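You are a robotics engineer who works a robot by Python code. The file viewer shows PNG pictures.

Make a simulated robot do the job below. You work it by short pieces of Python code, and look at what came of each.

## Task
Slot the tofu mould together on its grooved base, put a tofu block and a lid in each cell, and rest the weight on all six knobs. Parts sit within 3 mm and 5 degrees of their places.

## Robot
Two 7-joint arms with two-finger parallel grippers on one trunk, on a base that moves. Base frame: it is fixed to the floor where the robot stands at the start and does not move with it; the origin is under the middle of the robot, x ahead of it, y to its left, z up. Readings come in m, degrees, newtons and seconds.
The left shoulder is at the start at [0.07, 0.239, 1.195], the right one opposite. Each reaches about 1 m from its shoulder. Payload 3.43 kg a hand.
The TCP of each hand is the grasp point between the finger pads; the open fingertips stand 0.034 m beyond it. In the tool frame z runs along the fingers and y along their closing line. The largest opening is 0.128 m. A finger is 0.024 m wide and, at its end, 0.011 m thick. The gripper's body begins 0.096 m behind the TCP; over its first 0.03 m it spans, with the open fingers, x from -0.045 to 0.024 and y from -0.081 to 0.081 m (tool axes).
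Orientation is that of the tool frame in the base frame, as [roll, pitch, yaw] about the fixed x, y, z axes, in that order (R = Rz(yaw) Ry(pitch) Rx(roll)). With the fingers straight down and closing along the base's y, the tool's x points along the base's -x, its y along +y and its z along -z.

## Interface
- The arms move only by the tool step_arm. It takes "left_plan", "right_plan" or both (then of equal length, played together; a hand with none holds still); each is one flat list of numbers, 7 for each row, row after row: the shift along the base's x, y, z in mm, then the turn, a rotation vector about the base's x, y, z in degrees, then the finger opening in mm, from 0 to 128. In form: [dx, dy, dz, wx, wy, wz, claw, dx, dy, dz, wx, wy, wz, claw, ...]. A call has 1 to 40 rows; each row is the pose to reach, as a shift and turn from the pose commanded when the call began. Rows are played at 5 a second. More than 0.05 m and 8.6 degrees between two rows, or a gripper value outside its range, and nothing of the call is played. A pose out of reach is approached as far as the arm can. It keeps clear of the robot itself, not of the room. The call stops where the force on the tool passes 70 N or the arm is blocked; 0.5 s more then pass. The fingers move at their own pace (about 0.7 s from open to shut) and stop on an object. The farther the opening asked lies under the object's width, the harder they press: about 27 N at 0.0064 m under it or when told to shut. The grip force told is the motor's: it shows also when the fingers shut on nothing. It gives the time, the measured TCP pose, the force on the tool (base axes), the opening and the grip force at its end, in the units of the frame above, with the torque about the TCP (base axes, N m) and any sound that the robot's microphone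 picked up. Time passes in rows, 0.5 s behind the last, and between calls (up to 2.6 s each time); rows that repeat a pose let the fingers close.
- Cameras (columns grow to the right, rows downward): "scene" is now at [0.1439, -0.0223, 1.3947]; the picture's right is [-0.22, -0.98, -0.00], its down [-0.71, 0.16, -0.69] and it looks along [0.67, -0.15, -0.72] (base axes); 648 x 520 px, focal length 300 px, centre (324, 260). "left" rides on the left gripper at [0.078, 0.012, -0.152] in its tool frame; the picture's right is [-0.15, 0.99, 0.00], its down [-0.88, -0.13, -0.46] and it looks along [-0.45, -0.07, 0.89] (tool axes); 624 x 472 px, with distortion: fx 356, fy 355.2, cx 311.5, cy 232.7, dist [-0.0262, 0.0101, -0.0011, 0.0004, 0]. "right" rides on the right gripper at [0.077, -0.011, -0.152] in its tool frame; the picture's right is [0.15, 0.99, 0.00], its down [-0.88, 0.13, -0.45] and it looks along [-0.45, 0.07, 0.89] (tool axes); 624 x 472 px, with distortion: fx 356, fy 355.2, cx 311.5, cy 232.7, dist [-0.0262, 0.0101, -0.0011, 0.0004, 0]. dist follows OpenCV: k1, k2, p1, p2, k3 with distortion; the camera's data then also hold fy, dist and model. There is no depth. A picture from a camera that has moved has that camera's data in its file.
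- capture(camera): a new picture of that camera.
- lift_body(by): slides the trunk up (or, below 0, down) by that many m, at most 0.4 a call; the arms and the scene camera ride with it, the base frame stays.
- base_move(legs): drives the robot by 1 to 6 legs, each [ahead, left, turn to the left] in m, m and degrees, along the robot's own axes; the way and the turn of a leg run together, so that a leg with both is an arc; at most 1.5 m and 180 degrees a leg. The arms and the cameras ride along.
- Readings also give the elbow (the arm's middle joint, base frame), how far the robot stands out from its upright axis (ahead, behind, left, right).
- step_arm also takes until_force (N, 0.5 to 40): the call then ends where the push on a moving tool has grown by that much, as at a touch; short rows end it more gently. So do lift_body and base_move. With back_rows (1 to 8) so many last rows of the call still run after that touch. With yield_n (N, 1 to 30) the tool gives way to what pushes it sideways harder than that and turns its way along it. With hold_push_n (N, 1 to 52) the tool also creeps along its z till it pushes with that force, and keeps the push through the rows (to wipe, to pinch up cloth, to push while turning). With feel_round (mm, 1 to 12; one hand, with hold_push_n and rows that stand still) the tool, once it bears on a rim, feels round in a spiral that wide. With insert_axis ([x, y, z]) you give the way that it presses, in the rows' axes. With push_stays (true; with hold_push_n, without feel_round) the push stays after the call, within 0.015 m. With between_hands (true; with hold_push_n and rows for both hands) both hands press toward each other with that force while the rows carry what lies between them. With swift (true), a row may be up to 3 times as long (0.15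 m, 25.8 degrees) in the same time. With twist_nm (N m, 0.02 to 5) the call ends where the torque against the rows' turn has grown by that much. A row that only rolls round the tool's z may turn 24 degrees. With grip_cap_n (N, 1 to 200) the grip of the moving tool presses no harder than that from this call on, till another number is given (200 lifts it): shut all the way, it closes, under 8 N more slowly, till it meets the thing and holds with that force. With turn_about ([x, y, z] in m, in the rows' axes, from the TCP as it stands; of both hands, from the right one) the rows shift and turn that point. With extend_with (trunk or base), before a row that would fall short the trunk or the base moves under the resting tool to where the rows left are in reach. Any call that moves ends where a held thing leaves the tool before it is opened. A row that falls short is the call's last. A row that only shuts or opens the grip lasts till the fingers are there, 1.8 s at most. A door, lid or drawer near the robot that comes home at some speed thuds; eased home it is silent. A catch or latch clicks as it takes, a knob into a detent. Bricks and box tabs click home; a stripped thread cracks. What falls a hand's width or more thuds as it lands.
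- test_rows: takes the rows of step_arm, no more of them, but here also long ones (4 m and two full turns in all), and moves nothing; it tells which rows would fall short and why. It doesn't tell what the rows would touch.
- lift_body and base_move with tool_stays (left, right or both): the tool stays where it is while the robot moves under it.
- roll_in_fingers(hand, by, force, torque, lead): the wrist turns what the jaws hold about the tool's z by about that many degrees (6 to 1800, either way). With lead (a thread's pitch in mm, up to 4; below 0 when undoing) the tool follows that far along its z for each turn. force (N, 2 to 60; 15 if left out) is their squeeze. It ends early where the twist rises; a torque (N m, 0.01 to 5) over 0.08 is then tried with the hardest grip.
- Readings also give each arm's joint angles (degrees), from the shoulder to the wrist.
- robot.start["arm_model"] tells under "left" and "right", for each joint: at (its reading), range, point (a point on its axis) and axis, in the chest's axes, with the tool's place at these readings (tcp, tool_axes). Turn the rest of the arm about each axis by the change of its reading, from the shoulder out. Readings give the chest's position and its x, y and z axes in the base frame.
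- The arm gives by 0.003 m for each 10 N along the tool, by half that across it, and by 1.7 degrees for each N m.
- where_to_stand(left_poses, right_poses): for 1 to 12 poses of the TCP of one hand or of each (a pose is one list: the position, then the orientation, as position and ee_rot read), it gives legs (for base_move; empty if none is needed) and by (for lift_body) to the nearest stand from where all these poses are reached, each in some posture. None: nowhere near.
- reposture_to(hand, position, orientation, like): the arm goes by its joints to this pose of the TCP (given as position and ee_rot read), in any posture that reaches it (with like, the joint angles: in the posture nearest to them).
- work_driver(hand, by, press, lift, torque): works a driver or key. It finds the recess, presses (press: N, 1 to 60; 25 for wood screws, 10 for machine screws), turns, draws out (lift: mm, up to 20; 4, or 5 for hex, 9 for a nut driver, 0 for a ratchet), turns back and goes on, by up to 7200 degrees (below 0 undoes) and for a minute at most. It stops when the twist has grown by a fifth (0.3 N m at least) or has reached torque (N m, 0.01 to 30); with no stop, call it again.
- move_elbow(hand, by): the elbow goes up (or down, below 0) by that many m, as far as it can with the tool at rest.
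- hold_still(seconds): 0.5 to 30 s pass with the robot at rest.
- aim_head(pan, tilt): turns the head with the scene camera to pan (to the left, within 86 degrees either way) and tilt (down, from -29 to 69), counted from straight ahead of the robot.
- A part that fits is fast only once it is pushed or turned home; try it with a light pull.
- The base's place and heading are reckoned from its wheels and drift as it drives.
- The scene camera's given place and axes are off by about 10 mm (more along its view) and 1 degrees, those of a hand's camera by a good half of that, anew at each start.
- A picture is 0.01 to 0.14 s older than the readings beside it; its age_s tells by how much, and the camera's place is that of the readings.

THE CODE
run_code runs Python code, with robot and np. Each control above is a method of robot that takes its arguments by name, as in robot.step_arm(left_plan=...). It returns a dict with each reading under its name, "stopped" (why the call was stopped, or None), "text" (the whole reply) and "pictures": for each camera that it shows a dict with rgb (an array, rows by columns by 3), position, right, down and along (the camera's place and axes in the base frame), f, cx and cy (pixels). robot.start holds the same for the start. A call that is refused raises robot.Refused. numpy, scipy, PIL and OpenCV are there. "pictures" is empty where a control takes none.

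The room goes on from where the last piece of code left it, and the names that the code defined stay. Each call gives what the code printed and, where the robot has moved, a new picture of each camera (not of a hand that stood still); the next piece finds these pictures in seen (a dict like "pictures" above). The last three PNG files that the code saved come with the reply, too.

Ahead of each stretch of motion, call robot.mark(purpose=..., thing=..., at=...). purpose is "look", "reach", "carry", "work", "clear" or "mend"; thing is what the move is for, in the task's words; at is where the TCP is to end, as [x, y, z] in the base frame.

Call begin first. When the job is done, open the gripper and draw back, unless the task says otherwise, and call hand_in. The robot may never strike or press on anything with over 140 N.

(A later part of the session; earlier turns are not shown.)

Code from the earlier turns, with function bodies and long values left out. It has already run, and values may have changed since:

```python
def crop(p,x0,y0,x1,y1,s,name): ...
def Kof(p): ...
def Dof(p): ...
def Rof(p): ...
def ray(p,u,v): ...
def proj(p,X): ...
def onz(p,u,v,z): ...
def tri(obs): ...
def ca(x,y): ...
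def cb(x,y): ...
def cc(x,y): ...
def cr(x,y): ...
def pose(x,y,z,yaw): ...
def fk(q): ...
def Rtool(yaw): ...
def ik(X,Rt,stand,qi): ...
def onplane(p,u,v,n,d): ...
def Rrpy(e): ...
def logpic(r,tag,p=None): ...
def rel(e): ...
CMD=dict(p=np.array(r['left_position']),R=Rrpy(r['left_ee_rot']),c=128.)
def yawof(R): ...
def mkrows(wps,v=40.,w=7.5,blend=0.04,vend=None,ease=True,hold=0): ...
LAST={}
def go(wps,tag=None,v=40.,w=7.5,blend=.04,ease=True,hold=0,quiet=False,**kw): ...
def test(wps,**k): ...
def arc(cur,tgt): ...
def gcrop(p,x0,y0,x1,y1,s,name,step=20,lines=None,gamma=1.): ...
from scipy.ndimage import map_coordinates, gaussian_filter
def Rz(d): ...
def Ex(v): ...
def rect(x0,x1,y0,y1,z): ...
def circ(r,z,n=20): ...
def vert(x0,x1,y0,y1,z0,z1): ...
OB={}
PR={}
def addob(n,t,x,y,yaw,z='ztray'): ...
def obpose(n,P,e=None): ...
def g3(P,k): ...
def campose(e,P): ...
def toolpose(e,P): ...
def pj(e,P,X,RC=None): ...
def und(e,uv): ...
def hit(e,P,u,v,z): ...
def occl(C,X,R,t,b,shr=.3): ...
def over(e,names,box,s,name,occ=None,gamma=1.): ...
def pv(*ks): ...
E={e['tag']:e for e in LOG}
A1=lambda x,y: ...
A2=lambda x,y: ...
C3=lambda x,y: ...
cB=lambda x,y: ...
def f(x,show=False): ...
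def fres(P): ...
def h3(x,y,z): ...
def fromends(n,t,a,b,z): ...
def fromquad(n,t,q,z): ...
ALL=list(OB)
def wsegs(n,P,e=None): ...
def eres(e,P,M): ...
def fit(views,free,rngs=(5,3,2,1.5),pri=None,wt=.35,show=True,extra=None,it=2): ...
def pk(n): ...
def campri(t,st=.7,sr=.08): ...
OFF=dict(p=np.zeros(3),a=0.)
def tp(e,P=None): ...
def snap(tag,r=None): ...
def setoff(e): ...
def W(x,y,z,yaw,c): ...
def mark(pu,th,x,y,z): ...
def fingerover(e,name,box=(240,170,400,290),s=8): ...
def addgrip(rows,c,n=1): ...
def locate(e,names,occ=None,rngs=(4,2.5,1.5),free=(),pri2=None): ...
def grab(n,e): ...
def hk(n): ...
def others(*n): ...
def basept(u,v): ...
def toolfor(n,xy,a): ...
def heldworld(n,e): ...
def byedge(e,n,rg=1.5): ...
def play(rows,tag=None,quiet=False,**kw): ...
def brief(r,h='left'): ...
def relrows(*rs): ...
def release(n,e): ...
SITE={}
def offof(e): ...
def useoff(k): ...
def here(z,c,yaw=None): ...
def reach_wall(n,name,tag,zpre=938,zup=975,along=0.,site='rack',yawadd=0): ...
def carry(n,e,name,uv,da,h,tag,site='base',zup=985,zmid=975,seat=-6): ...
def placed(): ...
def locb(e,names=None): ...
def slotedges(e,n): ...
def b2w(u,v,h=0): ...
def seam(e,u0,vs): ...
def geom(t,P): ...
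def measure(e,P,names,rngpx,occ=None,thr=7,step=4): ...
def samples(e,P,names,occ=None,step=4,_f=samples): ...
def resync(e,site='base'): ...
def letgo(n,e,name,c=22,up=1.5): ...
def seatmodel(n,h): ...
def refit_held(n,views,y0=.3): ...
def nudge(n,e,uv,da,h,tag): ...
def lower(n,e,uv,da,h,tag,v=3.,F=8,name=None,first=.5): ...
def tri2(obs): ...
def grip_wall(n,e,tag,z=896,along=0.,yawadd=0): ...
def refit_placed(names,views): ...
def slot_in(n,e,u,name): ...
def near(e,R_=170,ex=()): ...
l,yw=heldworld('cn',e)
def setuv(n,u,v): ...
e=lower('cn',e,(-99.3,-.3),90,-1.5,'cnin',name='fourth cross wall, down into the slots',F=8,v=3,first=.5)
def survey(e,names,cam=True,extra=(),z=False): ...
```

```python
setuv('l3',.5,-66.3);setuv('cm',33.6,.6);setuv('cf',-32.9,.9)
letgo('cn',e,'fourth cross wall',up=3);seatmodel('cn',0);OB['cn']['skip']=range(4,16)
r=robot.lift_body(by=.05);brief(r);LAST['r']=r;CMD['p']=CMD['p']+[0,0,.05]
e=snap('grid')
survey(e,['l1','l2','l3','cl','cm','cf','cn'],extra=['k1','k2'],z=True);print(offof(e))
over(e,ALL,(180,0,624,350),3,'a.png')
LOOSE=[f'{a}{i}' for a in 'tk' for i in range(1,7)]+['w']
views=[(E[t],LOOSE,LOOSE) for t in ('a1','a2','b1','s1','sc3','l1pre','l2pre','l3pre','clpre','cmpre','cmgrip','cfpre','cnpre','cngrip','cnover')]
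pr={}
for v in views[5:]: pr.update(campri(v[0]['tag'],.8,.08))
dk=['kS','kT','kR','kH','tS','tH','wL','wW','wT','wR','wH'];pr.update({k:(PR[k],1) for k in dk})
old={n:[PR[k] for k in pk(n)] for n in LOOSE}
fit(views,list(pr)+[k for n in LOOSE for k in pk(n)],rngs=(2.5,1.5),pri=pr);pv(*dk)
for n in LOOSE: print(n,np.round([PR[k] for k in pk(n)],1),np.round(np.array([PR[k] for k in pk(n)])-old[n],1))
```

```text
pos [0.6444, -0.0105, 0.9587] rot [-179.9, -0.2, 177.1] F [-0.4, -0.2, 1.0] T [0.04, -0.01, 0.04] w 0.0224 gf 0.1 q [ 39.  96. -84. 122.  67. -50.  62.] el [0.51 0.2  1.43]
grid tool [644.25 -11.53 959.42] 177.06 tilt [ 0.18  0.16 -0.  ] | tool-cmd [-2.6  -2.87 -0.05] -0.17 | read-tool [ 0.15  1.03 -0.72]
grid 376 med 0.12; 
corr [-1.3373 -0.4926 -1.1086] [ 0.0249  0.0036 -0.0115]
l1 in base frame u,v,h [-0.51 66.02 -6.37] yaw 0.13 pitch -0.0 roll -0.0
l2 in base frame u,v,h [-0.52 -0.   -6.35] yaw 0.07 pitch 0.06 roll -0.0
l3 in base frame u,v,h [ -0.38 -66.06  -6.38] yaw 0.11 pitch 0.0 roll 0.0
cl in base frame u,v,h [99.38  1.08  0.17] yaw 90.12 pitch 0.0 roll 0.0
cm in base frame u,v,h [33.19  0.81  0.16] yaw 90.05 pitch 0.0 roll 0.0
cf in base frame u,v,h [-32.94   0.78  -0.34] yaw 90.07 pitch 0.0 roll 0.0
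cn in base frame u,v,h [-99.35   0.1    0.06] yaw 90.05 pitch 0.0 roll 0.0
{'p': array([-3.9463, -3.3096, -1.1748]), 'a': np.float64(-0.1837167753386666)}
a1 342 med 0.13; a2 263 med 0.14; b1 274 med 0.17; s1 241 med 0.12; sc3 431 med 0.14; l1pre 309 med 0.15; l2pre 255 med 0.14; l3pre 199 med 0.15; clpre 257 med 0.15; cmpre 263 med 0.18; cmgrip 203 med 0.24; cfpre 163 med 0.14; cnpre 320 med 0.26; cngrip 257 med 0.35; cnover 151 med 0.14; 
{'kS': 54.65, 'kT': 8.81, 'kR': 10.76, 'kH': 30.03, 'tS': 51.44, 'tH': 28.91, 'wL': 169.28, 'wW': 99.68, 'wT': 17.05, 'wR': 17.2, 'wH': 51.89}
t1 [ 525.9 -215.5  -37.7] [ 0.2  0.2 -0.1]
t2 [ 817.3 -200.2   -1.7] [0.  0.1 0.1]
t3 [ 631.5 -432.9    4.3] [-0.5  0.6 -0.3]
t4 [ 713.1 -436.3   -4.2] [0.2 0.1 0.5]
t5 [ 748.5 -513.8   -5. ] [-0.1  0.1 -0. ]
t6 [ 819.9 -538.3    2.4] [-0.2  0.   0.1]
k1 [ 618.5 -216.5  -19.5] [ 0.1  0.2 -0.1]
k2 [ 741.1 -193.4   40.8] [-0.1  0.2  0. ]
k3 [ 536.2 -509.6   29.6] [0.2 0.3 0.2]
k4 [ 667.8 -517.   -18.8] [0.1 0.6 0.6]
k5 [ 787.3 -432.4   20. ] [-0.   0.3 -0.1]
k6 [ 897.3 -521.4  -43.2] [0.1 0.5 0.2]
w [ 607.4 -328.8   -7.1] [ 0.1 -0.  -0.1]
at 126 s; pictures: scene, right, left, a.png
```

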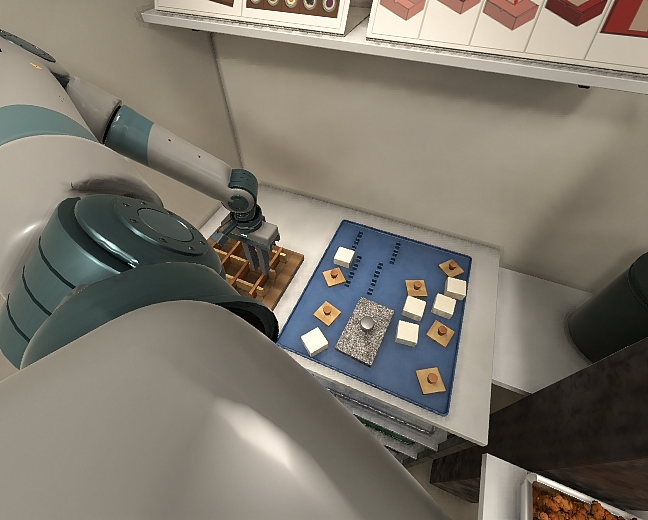

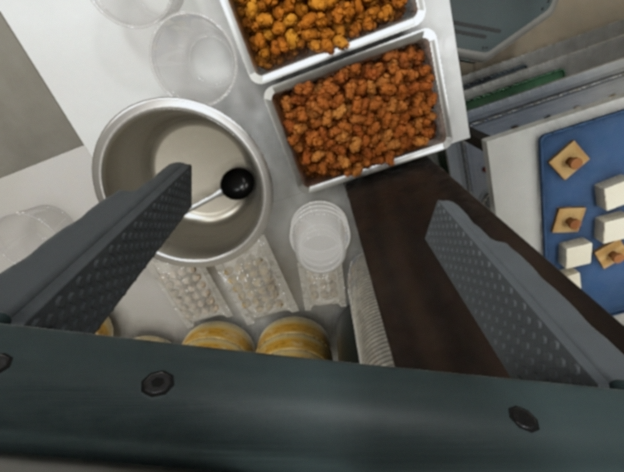

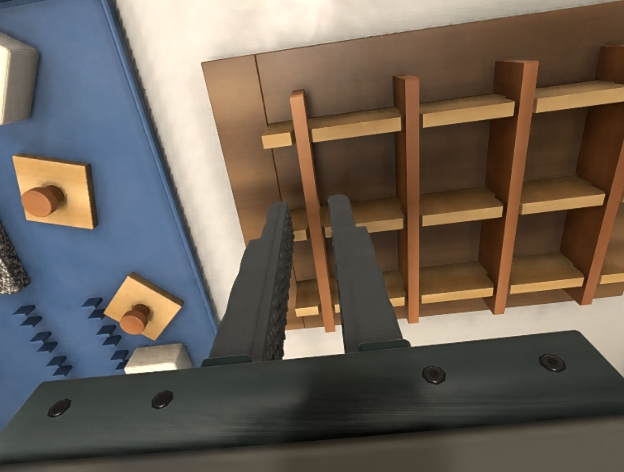

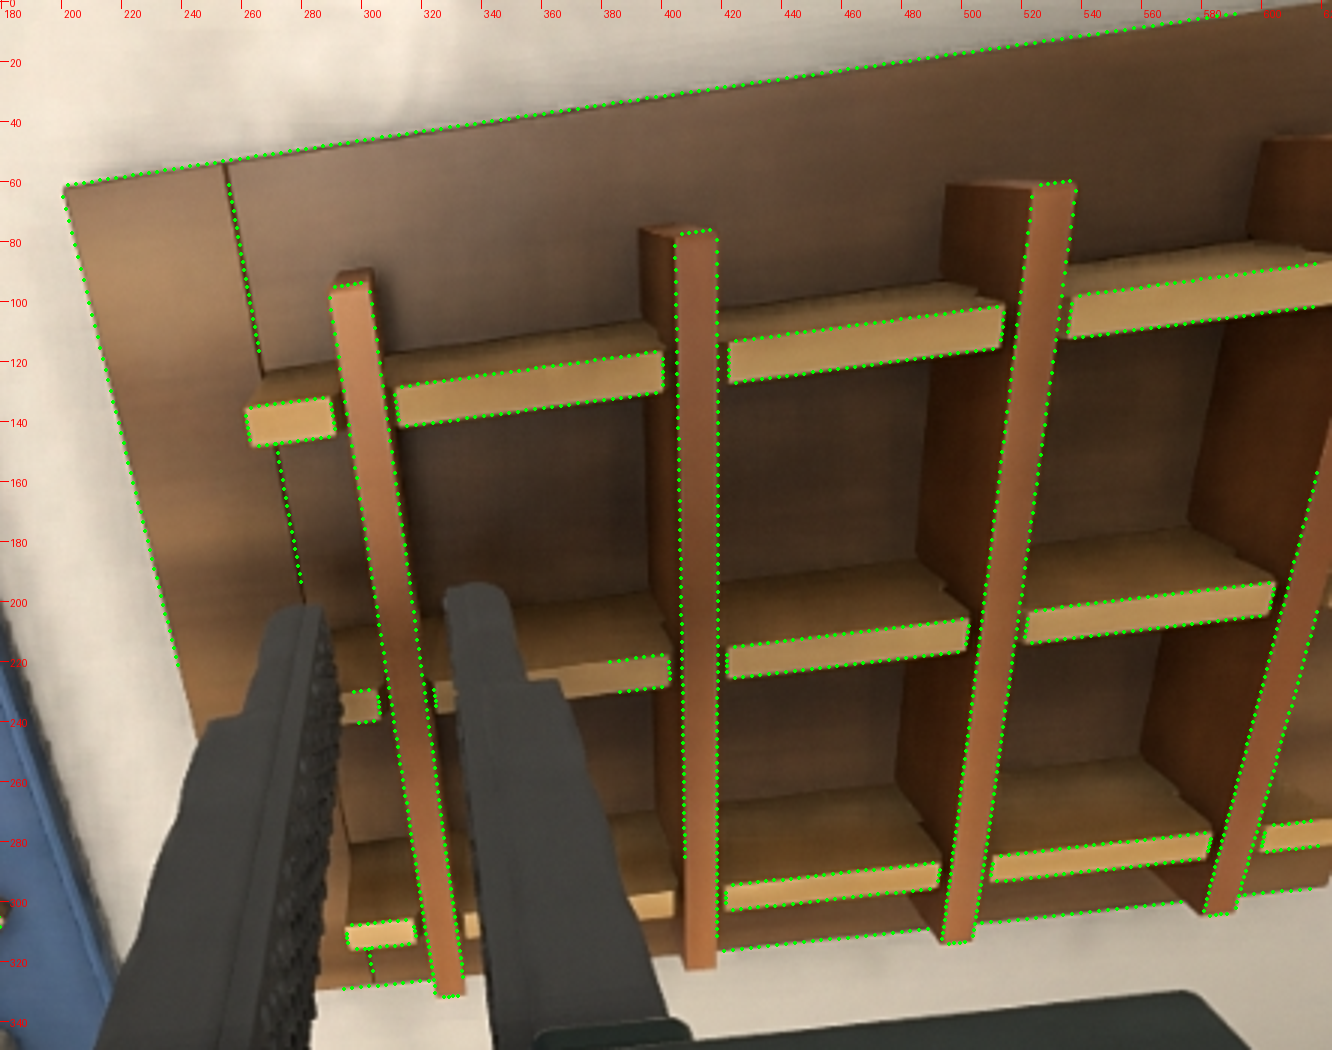

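```python
SITE['tray']=dict(p=np.array([-4.,-3.3,-.9]),a=-.17);SITE['b180']=dict(p=np.array([-2.6,-2.8,-1.8]),a=-.2)
def pickyaw(n,pref=177,sym=90):
    a=PR[n+'.a'];a+=sym*round((pref-a)/sym);PR[n+'.a']=a;return a
def reach_top(n,name,z,c,tag,zup=None,via=(),pref=177,zdown=None,blend=.03):
    useoff('tray');x,y=PR[n+'.x'],PR[n+'.y'];a=pickyaw(n,pref);mark('reach',name,x,y,z)
    wp=[]
    if zup: h=here(zup,CMD['c']);wp.append(h[:3]+(h[3]+360*round((a-h[3])/360),(CMD['c']+c)/2))
    wp+=[W(*v) for v in via]+[W(x,y,zdown or z+55,a,c),W(x,y,z,a,c)]
    rows=mkrows(wp,blend=blend);t=robot.test_rows(left_plan=[float(round(q,3)) for q in rows.ravel()])['text']
    if 'every row' not in t: print(t);return None
    play(rows);e=snap(tag);locate(e,near(e,ex=[n]))
    fit([(e,[n],ALL)],pk(n),rngs=(3,2,1.5),pri={k:(PR[k],.7) for k in pk(n)},show=False)
    Rt,tt=toolpose(e,PR);F=Rt@np.diag([1,-1,-1.]);R,t=obpose(n,PR);print('part in tool frame',np.round(F.T@(t-tt),1),round((PR[n+'.a']-yawof(Rt)+45)%90-45,1),offof(e));return e
ZT=PR['ztray']+PR['tH']-9+34;print(ZT)
e=reach_top('t1','first tofu block',ZT,68,'t1pre',via=[(600,-150,958,155,55)],zdown=935)
over(e,ALL,(150,80,480,360),4,'a.png')
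```

```text
894.1047891272526
pos [0.5244, -0.2148, 0.8961] rot [-179.7, -0.1, 142.3] F [-0.5, 0.2, 1.1] T [-0.02, 0.03, 0.02] w 0.0682 gf 0.0 q [ 35.  66. -86. 135.  40. -75.  68.] el [0.59 0.1  1.24]
t1pre tool [ 525.68 -215.98  895.13] 142.31 tilt [ 0.38  0.04 -0.  ] | tool-cmd [-4.21 -3.75  0.12] -0.18 | read-tool [-1.28  1.18  0.97]
t1pre 71 med 0.11; 
t1pre refined tool [ 524.58 -216.42  895.13] 142.29 [ 0.42  0.06 -0.  ] corr [-0.96 -0.37  0.03] [-0.02  0.04 -0.02]
part in tool frame [ -0.6  -2.  -54.9] 0.1 {'p': array([-5.3002, -4.1791,  0.1293]), 'a': np.float64(-0.2068122554382228)}
at 128 s; pictures: scene, left, a.png
```

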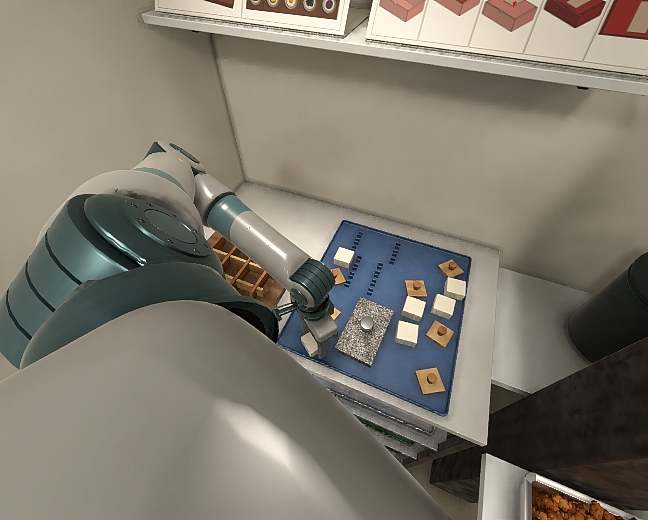

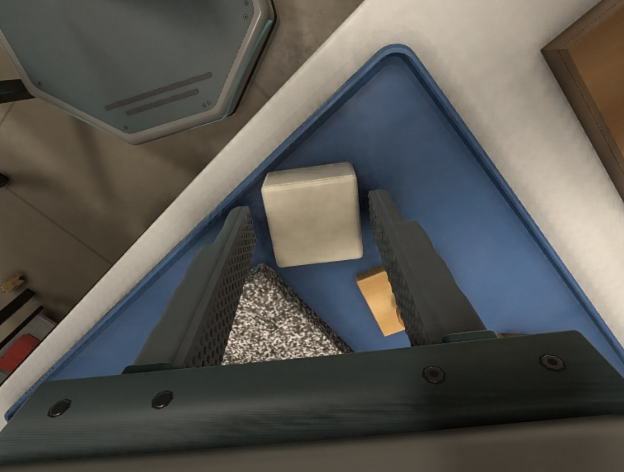

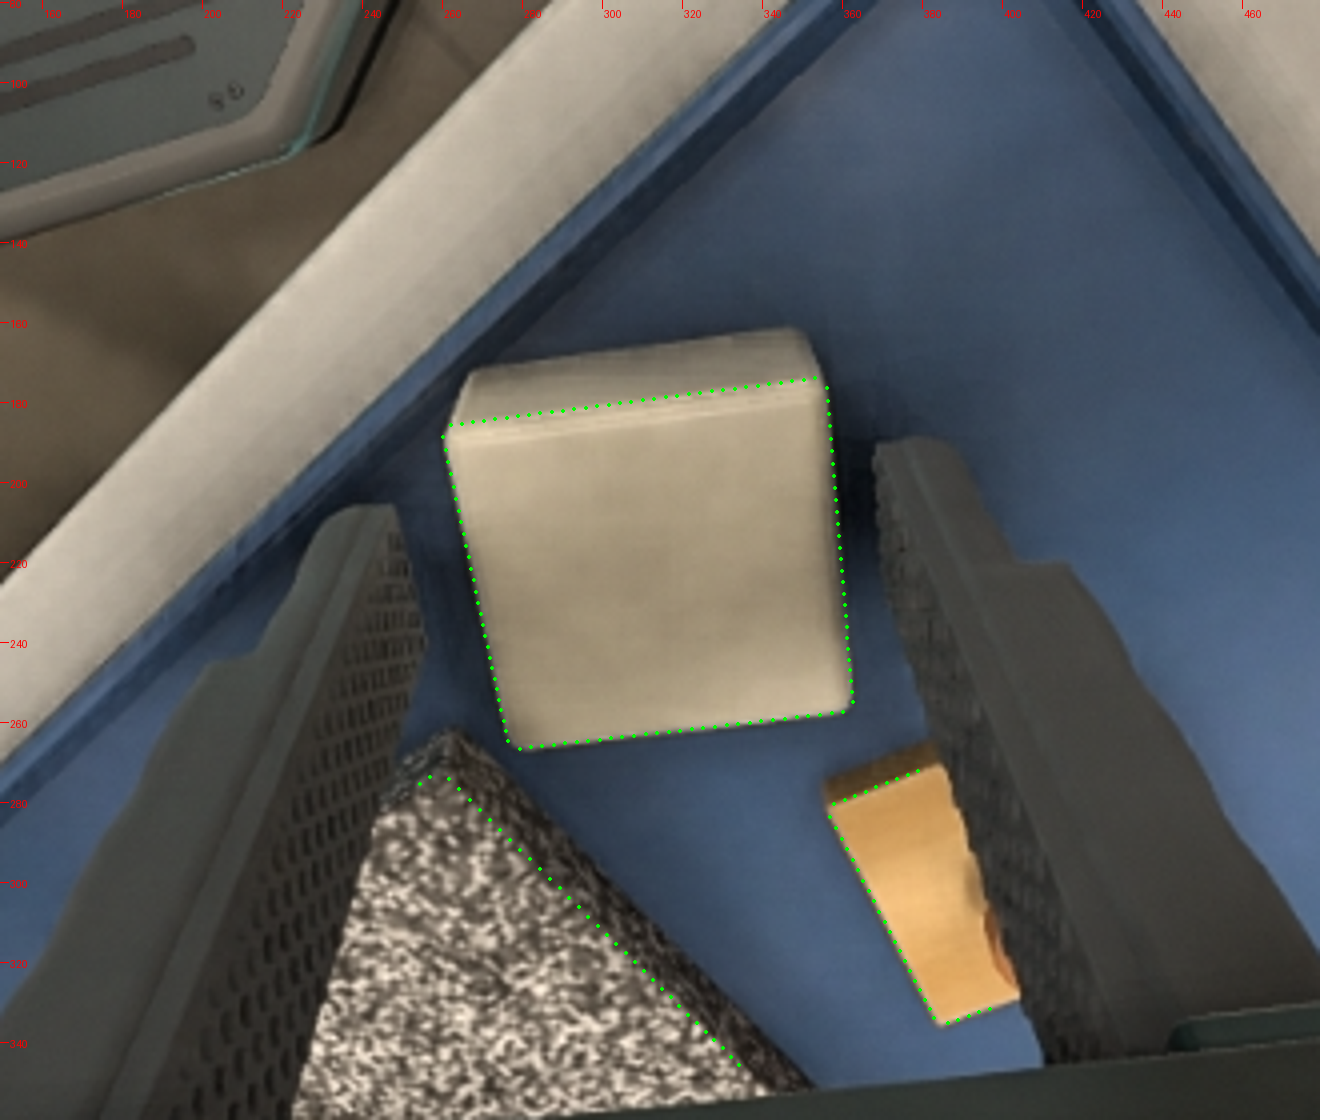

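```python
def close_on(n,e,z,cap,tag,c=None):
    setoff(e);a=PR[n+'.a'];x,y=np.array([PR[n+'.x'],PR[n+'.y']])-Rz(a)[:2,:2]@[0,.3]
    row=mkrows([W(x,y,z,a,c or CMD['c']-6)],ease=False)[-1:]
    r=play(addgrip(row,0),grip_cap_n=cap)
    e=snap(tag);locate(e,near(e,ex=[n]));grab(n,e);PR[n+'.y']=.3;PR[n+'.a']=-.1
    fit([(e,[n],ALL)],pk(n),rngs=(3,2,1.5),pri={n+'.x':(PR[n+'.x'],1.5),n+'.y':(.3,.6),n+'.a':(0,1.5)});pv(*hk(n));return e
CMD['R']=CMD['R']@Ex([.25,0,0])
e=close_on('t1',e,ZT,4,'t1grip')
over(e,ALL,(220,130,420,300),6,'a.png')
```

```text
pos [0.5286, -0.2122, 0.8948] rot [-180.0, -0.2, 142.3] F [0.2, -0.2, 0.4] T [0.02, 0.0, 0.0] w 0.0521 gf 3.8 q [ 35.  66. -86. 135.  40. -75.  68.] el [0.59 0.1  1.24]
t1grip tool [ 527.81 -214.35  894.82] 142.27 tilt [ 0.06  0.21 -0.  ] | tool-cmd [-3.7  -3.28  0.85] -0.32 | read-tool [ 0.79  2.15 -0.02]
t1grip 65 med 0.11; 
t1grip refined tool [ 528.37 -214.38  894.19] 142.25 [ 0.05  0.22 -0.  ] corr [ 0.58 -0.03 -0.63] [ 0.01 -0.   -0.02]
held t1 [  0.98   2.26 -54.  ] 0.14 -0.05 0.22
t1grip 19 med 0.29; 
{'t1.x': 1.67, 't1.y': 0.26, 't1.z': np.float64(-54.0), 't1.a': -0.24, 't1.rx': 0.0, 't1.ry': np.float64(0.22)}
at 131 s; pictures: scene, left, a.png
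```

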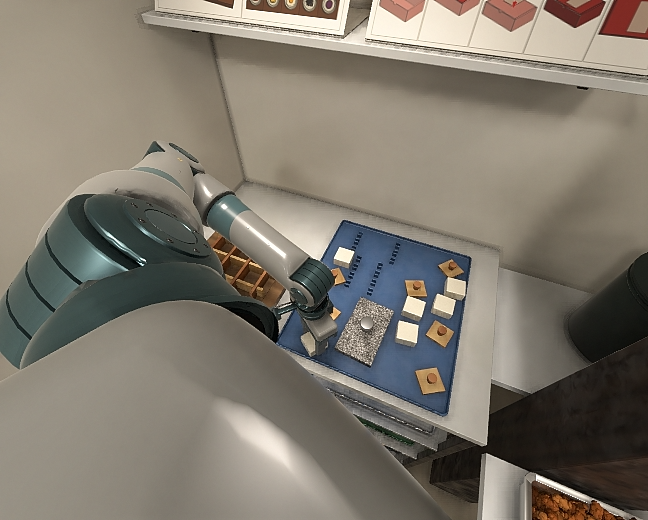

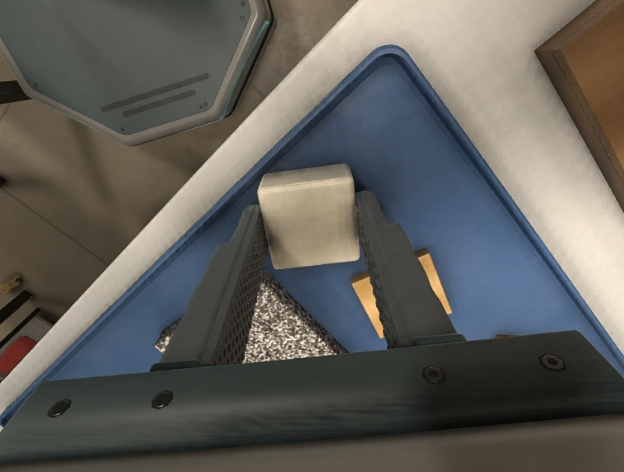

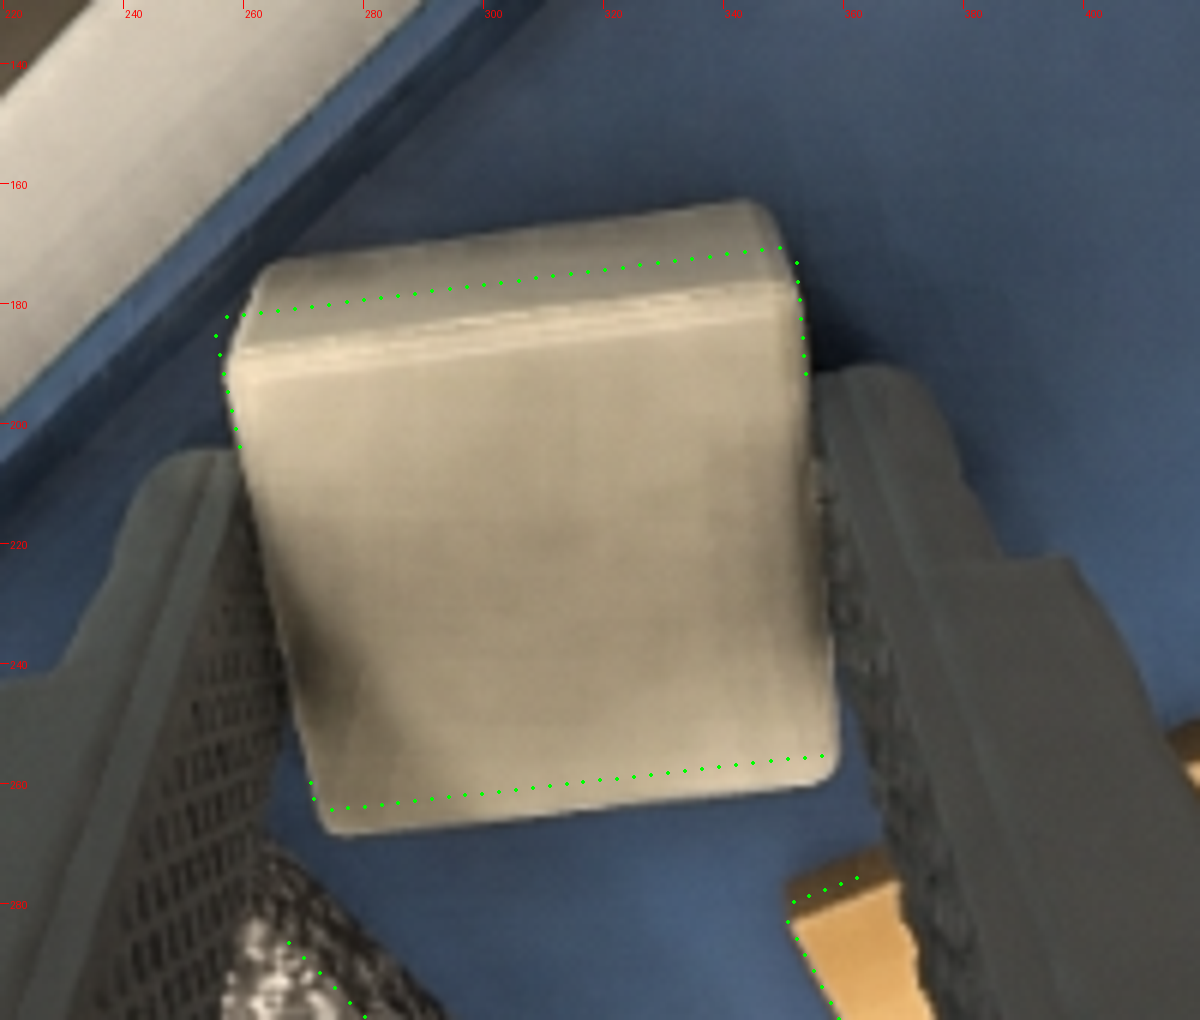

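```python
def gscore(e,P,n):
    if 'img' not in e: e['img']=gaussian_filter(e['p']['rgb'].astype(float),(.6,.6,0))
    (_,I,uv,nr),=samples(e,P,[n],[n],step=3)
    f=lambda q:np.stack([map_coordinates(e['img'][...,c],[q[:,1],q[:,0]],order=1) for c in range(3)],-1)
    return np.minimum(np.linalg.norm(f(uv+nr*.8)-f(uv-nr*.8),axis=1),90).sum()
def inhand(n,e,y0=.3):
    best=None
    for x in np.arange(-6,6.1,.4):
        P=dict(PR);P[n+'.x']=x;P[n+'.y']=y0;s=gscore(e,P,n)
        if best is None or s>best[0]: best=(s,x)
    PR[n+'.x']=float(best[1]);PR[n+'.y']=y0
    fit([(e,[n],[n])],pk(n),rngs=(1.5,1.2),pri={n+'.x':(best[1],.5),n+'.y':(y0,.5),n+'.a':(PR[n+'.a'],1.5)},show=False);pv(*hk(n))
inhand('t1',e)
CELL={'FL':(66.3,-33),'NL':(66.3,33),'FM':(0.1,-33),'NM':(0.1,33),'FR':(-66.1,-33),'NR':(-66.1,33)}
WALLS=['l1','l2','l3','cl','cm','cf','cn']
def placed(): return ['base']+WALLS
def carry2(n,e,name,cell,h,tag,zup=968,via=(),zmid=972,blend=.035):
    setoff(e);t,y0,_=tp(e);y0%=360;c=CMD['c'];w0=W(t[0],t[1],zup,y0,c);useoff('b180')
    X,Y,A=toolfor(n,basept(*CELL[cell]),PR['base.a']+90)
    mark('carry',name,X,Y,930)
    rows=mkrows([w0]+[W(*v,c) for v in via]+[W(X,Y,zmid,A,c),W(X,Y,PR['zb']+h-PR[n+'.z'],A,c)],blend=blend,v=36,hold=1)
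    t=robot.test_rows(left_plan=[float(round(q,3)) for q in rows.ravel()])['text']
    if 'every row' not in t: print(t);return None
    play(rows);e=snap(tag);locb(e);inhand(n,e);heldworld(n,e);print('cell',CELL[cell],offof(e));return e
e=carry2('t1',e,'first tofu block, into its cell','FL',42,'t1over',zup=945,via=[(600,-150,972,155)],blend=.03)
over(e,ALL,(130,50,480,360),4,'a.png')
```

```text
{'t1.x': -1.24, 't1.y': 0.21, 't1.z': np.float64(-54.0), 't1.a': -0.06, 't1.rx': 0.0, 't1.ry': np.float64(0.22)}
pos [0.7097, 0.1541, 0.9569] rot [179.8, -0.1, 176.9] F [-0.5, -0.2, -0.3] T [0.03, 0.0, 0.01] w 0.0519 gf 3.5 q [ 37. 100. -86.  97.  95. -41.  21.] el [0.49 0.21 1.45]
t1over tool [708.64 153.38 957.35] 176.81 tilt [-0.18  0.09  0.  ] | tool-cmd [-2.69  0.18  0.57] -0.37 | read-tool [ 1.06  0.72 -0.45]
t1over 1086 med 0.17; 
t1over refined tool [708.36 153.47 955.5 ] 176.78 [-0.06 -0.01 -0.  ] corr [-0.51  0.46 -2.02] [-0.12 -0.09 -0.03]
{'t1.x': -1.21, 't1.y': 0.2, 't1.z': np.float64(-54.0), 't1.a': -0.12, 't1.rx': 0.0, 't1.ry': np.float64(0.22)}
t1 in base frame u,v,h [ 69.42 -32.45  42.52] yaw 89.74 pitch 0.23 roll -0.06
cell (66.3, -33) {'p': array([-2.9685,  0.2753, -1.2777]), 'a': np.float64(-0.3957760500526035)}
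at 135 s; pictures: scene, left, a.png
```

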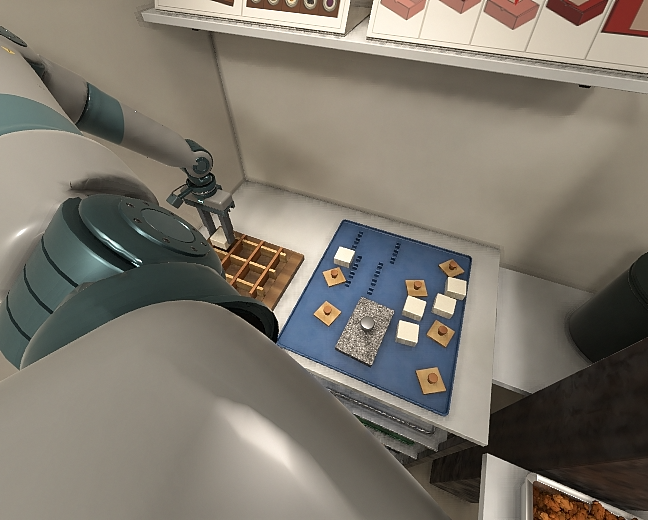

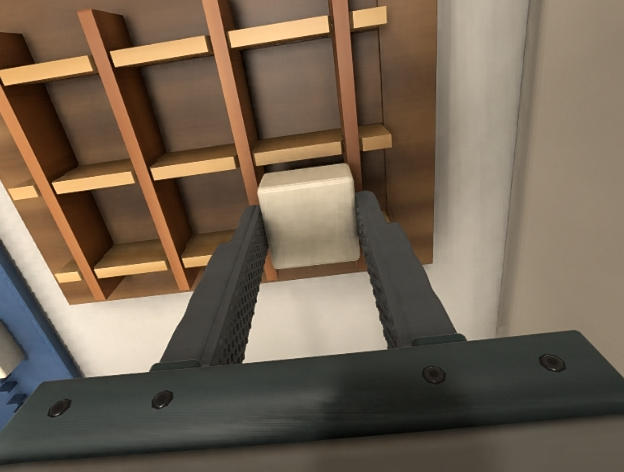

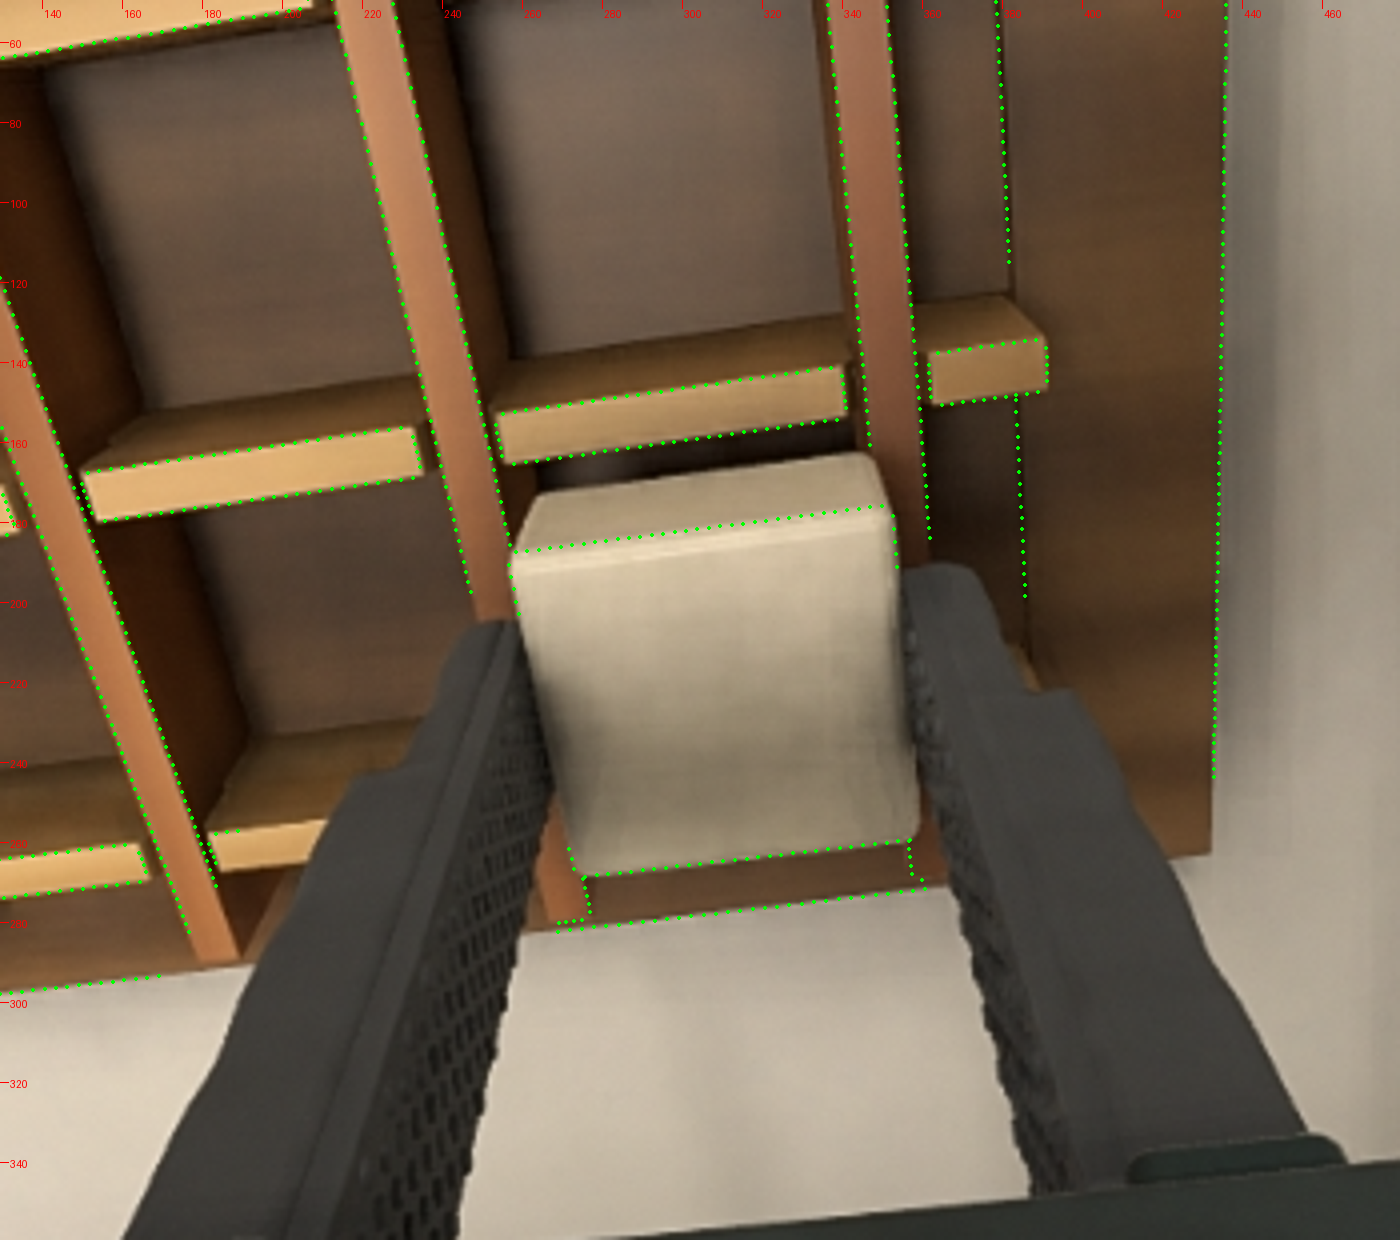

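```python
TYP=np.array([-3.1,-2.6,-1.3])
def lower2(n,e,cell,ztool,tag,name,F=5,v=5.,k=.45,guard=True):
    setoff(e);OFF['p']=k*OFF['p']+(1-k)*TYP
    X,Y,A=toolfor(n,basept(*CELL[cell]),PR['base.a']+90);mark('carry',name,X,Y,ztool)
    end=mkrows([W(X,Y,ztool,A,CMD['c'])],v=v,ease=False)[-1]
    zs=np.r_[-1.,-3.,np.linspace(-3,end[2],int(np.ceil((-end[2]-3)/v))+1)[1:]]
    rows=np.tile(end,(len(zs),1));rows[:,2]=zs
    play(rows,**(dict(until_force=F) if guard else {}))
    e=snap(tag);locb(e);inhand(n,e);l,yw=heldworld(n,e);print('cell',CELL[cell],offof(e));return e,l
e,l=lower2('t1',e,'FL',931.,'t1in','first tofu block, into its cell')
over(e,ALL,(180,100,440,320),5,'a.png')
```

```text
pos [0.7095, 0.1505, 0.9343] rot [179.9, -0.1, 177.4] F [0.5, 0.0, -0.1] T [-0.04, -0.02, -0.03] w 0.0519 gf 2.7 q [ 36.  98. -87.  95.  94. -39.  22.] el [0.51 0.21 1.43]
t1in tool [709.84 149.82 933.36] 177.31 tilt [-0.09  0.02  0.  ] | tool-cmd [-1.95 -1.87  1.07] -0.12 | read-tool [-0.34  0.68  0.94]
t1in 1115 med 0.19; 
t1in refined tool [708.46 149.43 932.58] 177.26 [-0.05  0.01  0.  ] corr [-1.37 -0.2  -0.79] [-0.04 -0.   -0.05]
{'t1.x': -1.15, 't1.y': 0.24, 't1.z': np.float64(-54.0), 't1.a': -0.14, 't1.rx': 0.0, 't1.ry': np.float64(0.22)}
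t1 in base frame u,v,h [ 65.34 -32.69  19.61] yaw 90.21 pitch 0.2 roll -0.05
cell (66.3, -33) {'p': array([-3.3351, -2.2606,  0.2928]), 'a': np.float64(-0.16895922941094454)}
at 137 s; pictures: scene, left, a.png
```

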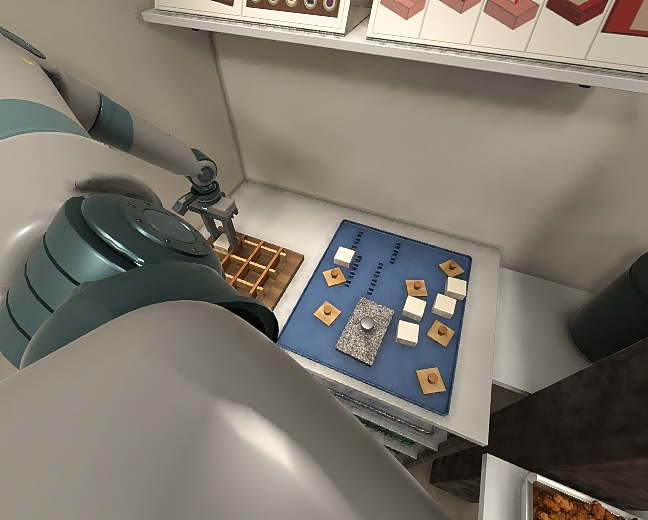

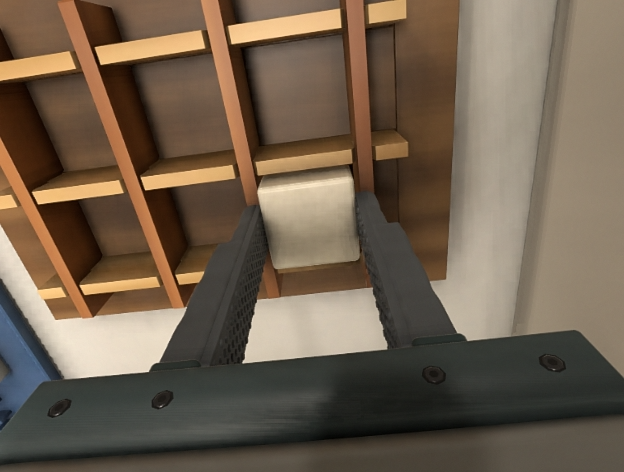

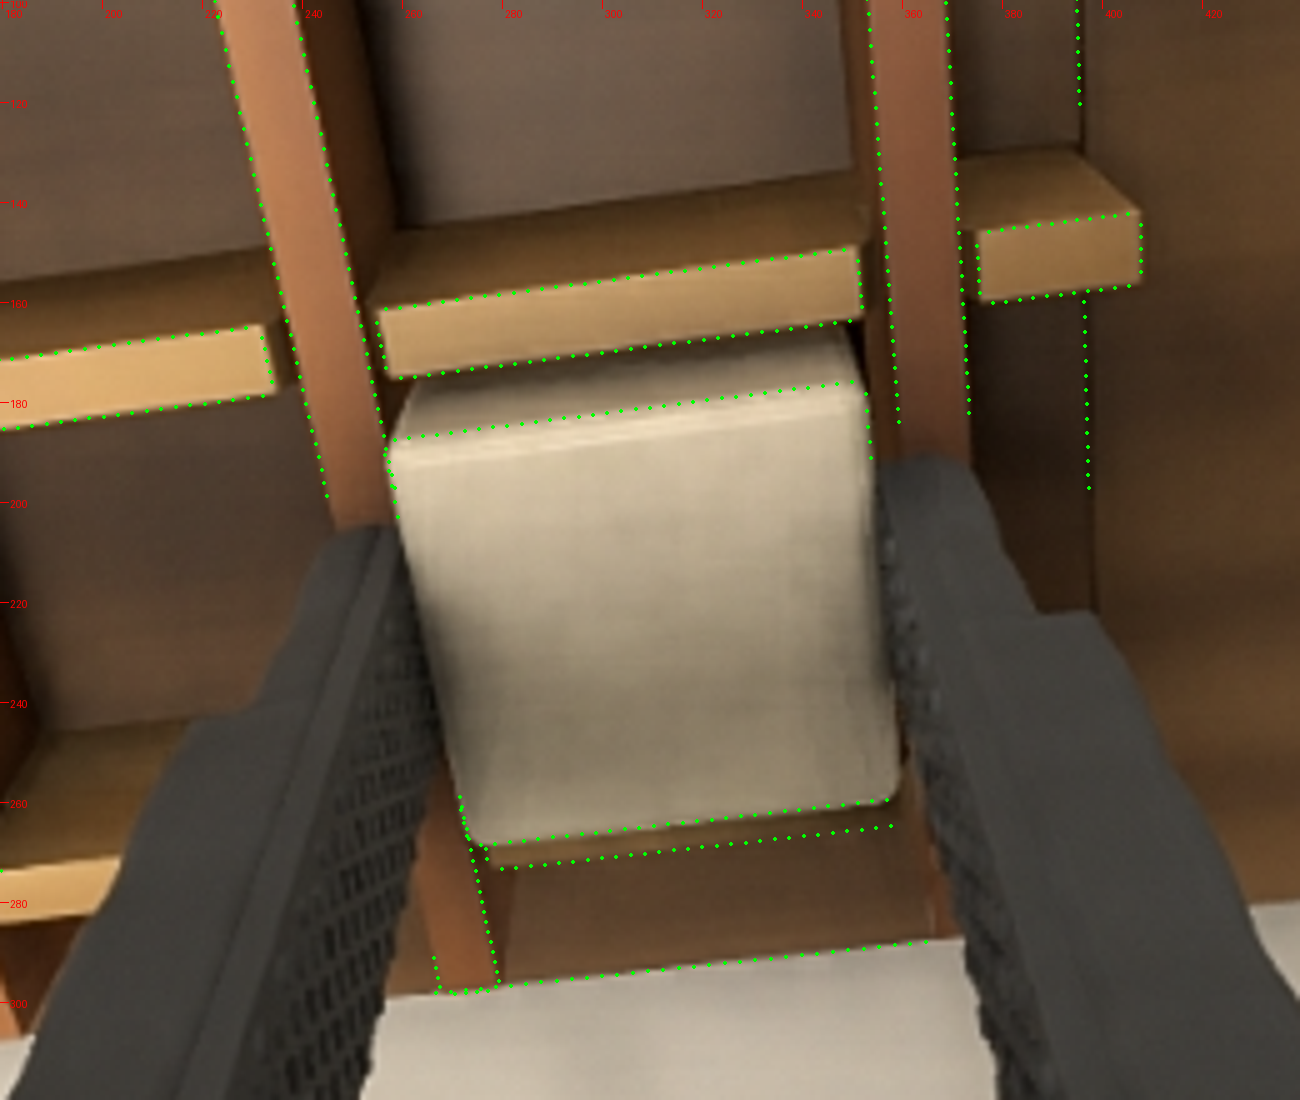

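```python
def drop(n,e,l,cell,name,ztool=930.,c=62):
    t=tp(e)[0];d=Rz(PR['base.a'])@np.r_[(np.array(CELL[cell])-l[:2])*.8,0];dz=min(0,ztool-t[2])
    mark('clear',name,t[0],t[1],ztool)
    play(relrows((d[0],d[1],dz,0),(d[0],d[1],dz,0),(d[0],d[1],dz,c)))
    e2=snap(n+'rel');release(n,e);PR[n+'.z']=PR['zb'];locb(e2);settle(n,e2,cell);return e2
def settle(n,e,cell,zfree=False):
    best=None
    for du in np.arange(-3,3.1,.75):
        for dv in np.arange(-3,3.1,.75):
            P=dict(PR);P[n+'.x'],P[n+'.y']=basept(CELL[cell][0]+du,CELL[cell][1]+dv);s=gscore(e,P,n)
            if best is None or s>best[0]: best=(s,P[n+'.x'],P[n+'.y'])
    PR[n+'.x'],PR[n+'.y']=best[1:];ks=pk(n)+([n+'.z'] if zfree else [])
    fit([(e,[n],[n]+WALLS)],ks,rngs=(2,1.5),pri={k:(PR[k],1.5) for k in ks},show=False);heldworld(n,e)
e=drop('t1',e,l,'FL','first tofu block')
over(e,ALL,(180,100,440,320),5,'a.png')
```

```text
pos [0.7099, 0.1514, 0.9338] rot [180.0, -0.1, 177.4] F [-1.7, -0.6, 8.0] T [0.0, -0.01, -0.02] w 0.0618 gf 0.1 q [ 36.  98. -87.  94.  95. -38.  22.] el [0.5  0.21 1.43]
t1rel tool [709.7  150.98 933.48] 177.34 tilt [-0.1 -0.  -0. ] | tool-cmd [-2.39 -1.47  3.77] -0.09 | read-tool [0.2  0.42 0.32]
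t1rel 1099 med 0.23; 
t1rel refined tool [708.56 150.24 932.1 ] 177.31 [ 0.06 -0.13  0.  ] corr [-1.46 -0.24 -1.6 ] [-0.17 -0.12 -0.03]
t1 in base frame u,v,h [ 65.33 -31.57   0.  ] yaw 90.22 pitch 0.0 roll 0.0
at 138 s; pictures: scene, left, a.png
```

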